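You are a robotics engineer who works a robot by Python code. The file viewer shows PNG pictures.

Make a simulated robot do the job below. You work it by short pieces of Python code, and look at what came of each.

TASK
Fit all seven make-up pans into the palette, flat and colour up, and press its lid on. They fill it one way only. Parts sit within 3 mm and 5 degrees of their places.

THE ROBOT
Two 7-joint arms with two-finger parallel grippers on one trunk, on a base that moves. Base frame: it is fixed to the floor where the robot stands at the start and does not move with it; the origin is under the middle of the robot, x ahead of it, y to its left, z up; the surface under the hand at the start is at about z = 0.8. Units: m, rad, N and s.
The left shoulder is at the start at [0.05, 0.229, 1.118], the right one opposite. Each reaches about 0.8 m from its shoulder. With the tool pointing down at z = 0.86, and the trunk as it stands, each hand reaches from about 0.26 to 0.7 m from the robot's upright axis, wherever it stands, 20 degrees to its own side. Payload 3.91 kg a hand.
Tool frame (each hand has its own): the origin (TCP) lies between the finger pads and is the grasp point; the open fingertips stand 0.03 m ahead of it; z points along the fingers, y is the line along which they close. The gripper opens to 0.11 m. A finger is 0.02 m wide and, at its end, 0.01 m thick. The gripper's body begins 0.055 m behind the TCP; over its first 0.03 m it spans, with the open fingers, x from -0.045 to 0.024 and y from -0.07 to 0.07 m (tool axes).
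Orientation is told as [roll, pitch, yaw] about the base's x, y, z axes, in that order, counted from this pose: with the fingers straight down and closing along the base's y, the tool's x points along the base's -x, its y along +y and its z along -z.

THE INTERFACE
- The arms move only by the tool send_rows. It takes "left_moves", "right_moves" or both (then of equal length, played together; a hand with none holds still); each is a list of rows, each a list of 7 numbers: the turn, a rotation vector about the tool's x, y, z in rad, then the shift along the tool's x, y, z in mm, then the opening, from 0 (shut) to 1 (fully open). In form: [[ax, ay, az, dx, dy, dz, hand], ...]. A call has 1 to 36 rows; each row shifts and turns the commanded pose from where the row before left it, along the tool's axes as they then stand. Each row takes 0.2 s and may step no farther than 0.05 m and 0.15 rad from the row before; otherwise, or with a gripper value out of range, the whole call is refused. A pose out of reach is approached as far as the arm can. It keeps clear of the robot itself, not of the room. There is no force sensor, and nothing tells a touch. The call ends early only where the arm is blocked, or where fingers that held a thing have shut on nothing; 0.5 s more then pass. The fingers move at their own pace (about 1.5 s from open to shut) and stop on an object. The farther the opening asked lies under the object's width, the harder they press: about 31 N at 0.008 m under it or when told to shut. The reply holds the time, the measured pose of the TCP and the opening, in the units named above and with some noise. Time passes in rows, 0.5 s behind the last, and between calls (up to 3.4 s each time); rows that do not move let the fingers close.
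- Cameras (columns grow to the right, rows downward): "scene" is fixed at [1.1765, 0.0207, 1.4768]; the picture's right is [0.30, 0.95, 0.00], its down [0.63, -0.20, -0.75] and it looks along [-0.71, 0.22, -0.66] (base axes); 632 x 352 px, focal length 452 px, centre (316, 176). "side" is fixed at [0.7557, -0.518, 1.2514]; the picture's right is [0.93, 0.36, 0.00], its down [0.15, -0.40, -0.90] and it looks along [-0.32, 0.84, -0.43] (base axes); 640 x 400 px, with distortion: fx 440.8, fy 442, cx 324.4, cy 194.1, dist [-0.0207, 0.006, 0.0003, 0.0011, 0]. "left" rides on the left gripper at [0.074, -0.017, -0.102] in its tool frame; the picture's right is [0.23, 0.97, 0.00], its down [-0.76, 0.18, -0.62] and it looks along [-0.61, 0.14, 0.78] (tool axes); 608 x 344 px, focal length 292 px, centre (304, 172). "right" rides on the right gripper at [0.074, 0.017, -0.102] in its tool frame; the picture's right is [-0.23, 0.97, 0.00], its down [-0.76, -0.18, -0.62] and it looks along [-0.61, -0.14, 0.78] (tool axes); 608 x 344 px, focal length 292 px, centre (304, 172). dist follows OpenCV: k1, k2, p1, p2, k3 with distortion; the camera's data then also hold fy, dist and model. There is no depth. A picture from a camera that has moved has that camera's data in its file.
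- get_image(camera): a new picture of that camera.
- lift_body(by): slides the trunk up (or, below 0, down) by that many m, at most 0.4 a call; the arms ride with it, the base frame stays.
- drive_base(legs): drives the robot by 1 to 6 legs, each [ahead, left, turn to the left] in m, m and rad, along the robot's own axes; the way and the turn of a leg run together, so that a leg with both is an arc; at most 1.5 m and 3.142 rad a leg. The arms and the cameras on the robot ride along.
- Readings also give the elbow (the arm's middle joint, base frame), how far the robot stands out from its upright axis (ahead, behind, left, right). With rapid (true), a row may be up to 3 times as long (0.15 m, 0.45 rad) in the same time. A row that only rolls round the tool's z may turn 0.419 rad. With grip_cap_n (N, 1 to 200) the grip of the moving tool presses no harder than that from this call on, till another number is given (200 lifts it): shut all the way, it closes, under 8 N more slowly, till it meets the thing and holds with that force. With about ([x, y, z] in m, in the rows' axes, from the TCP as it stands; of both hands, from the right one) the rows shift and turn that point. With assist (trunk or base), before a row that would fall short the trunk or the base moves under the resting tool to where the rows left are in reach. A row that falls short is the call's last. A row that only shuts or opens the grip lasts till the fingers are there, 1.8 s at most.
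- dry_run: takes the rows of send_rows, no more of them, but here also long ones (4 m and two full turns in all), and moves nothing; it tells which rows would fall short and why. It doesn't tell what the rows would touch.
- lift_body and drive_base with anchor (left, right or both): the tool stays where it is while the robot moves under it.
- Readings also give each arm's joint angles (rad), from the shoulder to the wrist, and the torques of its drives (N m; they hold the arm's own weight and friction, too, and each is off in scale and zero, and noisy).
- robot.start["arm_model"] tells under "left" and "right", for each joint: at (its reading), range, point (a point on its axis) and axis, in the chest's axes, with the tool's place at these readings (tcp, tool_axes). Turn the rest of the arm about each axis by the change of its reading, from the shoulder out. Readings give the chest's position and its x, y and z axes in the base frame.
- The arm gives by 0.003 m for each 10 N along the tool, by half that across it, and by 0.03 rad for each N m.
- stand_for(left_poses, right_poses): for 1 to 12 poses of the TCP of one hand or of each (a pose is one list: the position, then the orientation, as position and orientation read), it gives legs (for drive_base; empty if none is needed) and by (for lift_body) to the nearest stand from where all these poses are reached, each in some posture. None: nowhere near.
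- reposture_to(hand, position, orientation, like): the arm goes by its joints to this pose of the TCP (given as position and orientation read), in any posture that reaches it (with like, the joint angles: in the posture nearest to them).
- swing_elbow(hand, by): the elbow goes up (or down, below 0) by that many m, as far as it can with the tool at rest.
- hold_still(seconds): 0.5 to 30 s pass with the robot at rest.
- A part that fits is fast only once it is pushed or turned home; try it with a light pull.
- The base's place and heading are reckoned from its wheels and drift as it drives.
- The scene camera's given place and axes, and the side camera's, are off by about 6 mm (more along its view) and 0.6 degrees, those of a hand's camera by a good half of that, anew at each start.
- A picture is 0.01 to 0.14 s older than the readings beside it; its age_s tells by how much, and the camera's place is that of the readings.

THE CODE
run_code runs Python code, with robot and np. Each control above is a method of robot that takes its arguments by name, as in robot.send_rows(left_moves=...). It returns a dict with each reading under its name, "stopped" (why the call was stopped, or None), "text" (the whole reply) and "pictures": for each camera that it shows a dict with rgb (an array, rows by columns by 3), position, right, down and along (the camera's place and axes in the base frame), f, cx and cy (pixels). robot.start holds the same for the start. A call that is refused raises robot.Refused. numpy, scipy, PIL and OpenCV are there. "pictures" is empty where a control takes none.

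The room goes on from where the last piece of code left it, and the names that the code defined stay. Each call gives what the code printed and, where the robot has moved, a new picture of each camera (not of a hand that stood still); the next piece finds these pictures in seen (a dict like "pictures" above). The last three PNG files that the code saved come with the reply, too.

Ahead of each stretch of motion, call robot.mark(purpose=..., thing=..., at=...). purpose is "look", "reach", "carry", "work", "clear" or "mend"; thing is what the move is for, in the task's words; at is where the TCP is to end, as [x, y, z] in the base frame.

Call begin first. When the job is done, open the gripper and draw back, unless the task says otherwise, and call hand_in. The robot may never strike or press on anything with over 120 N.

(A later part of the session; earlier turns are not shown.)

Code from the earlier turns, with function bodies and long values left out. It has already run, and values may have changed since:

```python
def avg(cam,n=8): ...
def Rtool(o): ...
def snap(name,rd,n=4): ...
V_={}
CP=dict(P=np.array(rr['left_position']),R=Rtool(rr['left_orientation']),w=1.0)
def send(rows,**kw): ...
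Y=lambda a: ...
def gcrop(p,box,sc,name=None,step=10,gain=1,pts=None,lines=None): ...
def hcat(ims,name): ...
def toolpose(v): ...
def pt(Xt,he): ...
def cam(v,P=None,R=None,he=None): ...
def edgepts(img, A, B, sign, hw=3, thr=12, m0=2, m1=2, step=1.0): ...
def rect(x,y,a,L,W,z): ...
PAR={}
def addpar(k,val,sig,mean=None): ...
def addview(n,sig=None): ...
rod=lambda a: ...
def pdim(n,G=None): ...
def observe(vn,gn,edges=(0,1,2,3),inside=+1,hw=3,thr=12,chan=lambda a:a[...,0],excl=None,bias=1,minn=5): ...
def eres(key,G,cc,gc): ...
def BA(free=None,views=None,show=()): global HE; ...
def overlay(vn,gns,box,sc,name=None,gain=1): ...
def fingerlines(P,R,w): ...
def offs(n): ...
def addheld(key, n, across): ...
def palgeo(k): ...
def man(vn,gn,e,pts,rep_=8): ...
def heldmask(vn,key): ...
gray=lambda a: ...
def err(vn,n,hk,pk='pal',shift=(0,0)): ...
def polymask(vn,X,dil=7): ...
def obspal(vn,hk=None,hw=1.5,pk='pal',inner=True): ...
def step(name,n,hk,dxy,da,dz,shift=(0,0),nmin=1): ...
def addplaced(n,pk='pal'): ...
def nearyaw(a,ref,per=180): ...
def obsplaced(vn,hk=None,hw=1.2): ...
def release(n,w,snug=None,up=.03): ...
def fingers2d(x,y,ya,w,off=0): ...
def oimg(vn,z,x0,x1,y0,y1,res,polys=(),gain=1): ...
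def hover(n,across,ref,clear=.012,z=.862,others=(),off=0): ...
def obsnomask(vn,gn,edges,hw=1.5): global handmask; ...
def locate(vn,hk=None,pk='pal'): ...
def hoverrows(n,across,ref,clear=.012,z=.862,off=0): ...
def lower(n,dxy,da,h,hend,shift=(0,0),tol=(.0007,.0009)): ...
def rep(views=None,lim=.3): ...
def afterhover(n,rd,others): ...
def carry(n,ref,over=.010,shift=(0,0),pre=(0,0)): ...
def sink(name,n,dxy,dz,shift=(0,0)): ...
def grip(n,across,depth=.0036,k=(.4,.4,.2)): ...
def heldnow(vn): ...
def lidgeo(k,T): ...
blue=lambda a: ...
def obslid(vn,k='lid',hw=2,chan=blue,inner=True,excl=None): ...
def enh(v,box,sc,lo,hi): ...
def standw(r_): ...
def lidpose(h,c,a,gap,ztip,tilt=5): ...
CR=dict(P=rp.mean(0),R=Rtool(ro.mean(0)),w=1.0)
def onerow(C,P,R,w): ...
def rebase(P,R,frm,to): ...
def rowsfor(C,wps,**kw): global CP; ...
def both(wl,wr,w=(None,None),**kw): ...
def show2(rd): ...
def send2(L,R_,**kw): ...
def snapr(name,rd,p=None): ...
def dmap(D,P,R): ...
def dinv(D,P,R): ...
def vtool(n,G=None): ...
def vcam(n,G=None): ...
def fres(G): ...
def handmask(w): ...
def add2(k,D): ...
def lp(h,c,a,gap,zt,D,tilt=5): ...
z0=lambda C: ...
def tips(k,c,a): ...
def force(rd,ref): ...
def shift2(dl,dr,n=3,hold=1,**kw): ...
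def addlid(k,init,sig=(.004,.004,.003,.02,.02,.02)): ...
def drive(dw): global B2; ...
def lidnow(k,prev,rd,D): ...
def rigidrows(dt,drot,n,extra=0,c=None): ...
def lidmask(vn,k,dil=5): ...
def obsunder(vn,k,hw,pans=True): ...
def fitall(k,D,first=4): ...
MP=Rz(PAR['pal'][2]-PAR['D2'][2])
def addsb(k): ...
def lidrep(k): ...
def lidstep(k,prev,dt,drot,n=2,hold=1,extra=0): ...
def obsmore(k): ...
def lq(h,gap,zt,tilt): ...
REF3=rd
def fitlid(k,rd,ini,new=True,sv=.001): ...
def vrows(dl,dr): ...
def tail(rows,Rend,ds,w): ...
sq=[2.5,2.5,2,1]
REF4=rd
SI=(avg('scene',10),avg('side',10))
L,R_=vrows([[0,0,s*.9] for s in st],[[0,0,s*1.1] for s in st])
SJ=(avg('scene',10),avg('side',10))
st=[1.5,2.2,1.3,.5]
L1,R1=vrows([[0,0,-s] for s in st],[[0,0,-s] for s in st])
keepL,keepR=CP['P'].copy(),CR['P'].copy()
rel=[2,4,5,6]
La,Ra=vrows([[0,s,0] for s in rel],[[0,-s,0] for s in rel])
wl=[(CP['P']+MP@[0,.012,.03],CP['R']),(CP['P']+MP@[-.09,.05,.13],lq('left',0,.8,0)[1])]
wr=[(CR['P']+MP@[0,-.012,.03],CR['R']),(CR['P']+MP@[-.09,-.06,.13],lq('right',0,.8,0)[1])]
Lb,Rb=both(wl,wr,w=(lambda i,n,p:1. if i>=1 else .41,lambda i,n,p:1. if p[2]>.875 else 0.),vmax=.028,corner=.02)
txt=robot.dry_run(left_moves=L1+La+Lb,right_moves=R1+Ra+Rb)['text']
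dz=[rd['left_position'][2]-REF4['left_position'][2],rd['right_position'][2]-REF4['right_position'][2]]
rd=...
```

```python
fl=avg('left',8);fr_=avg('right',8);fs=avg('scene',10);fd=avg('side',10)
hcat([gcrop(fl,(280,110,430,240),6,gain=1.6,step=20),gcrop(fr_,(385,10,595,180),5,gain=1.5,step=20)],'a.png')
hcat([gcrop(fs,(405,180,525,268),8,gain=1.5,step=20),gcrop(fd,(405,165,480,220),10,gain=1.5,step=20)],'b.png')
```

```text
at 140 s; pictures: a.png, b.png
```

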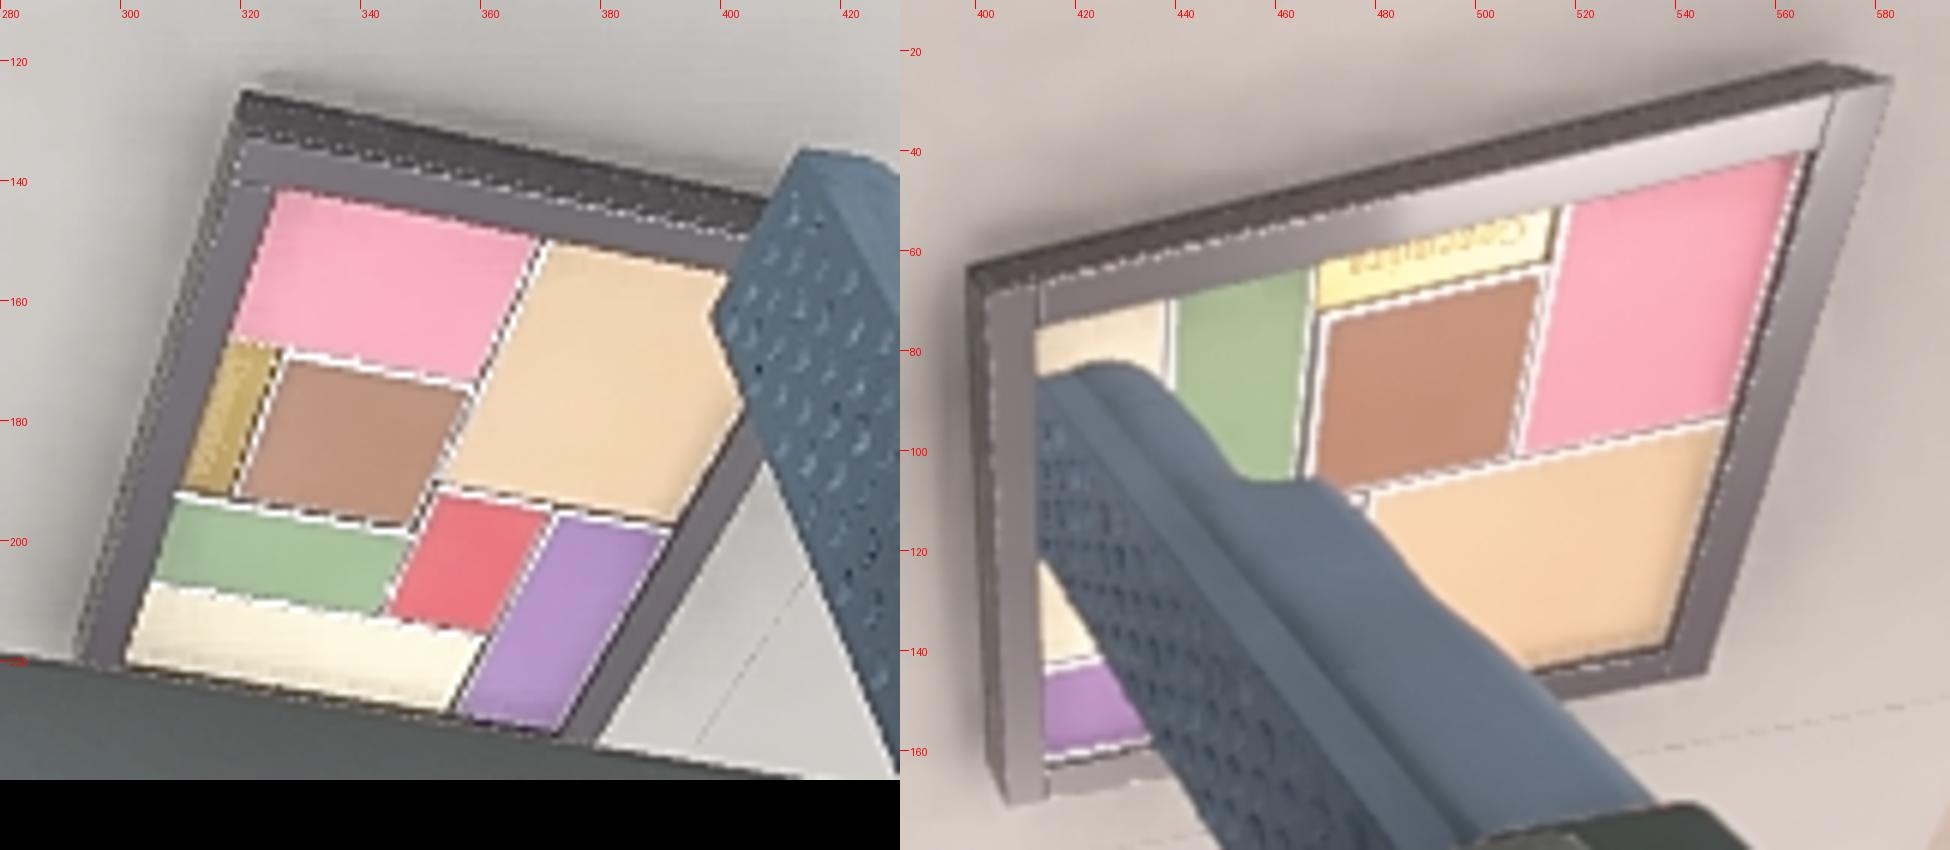

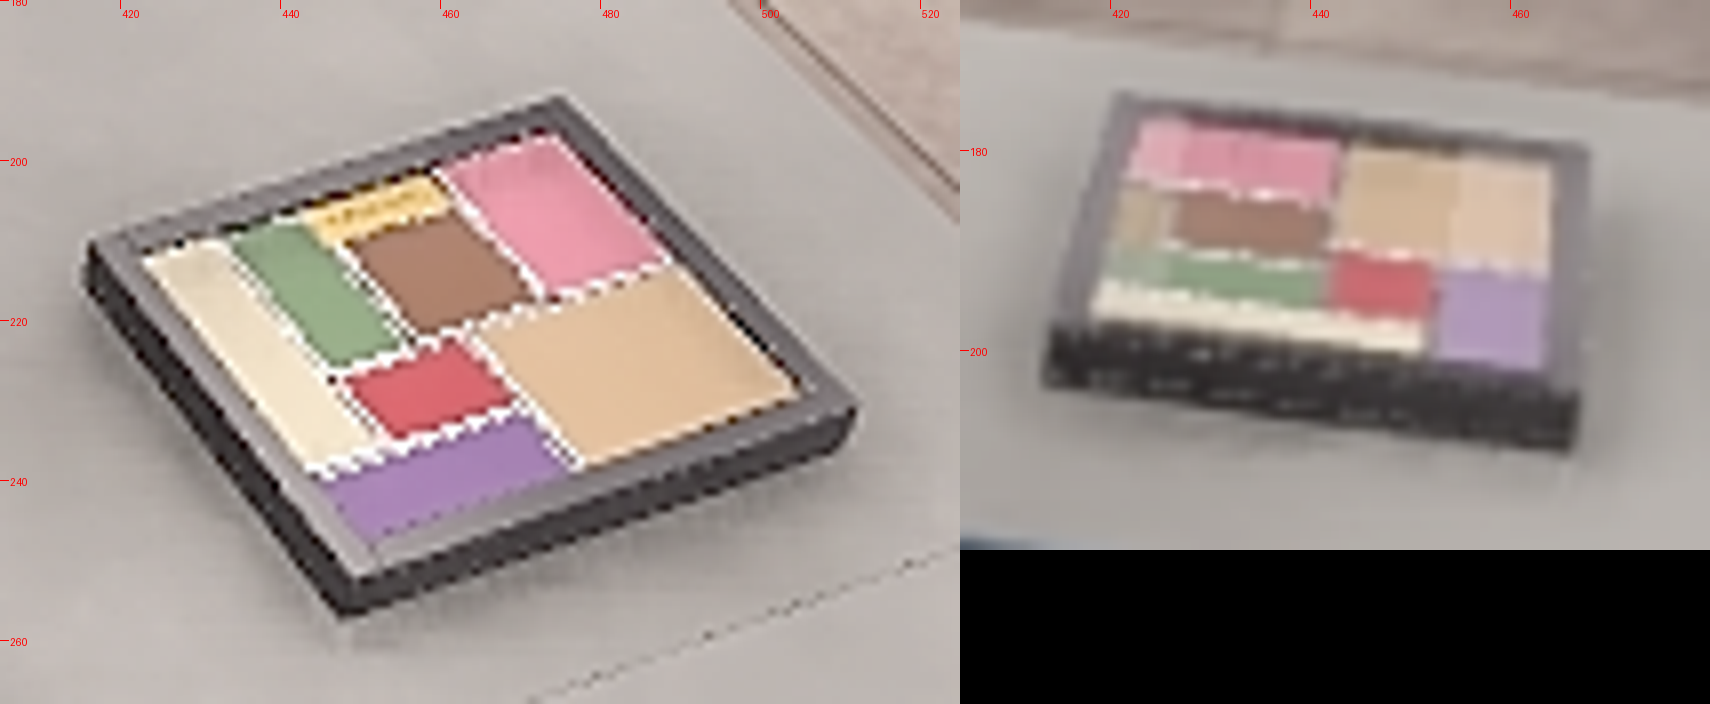

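Request:
hand_in()

```text
Handed in.
```

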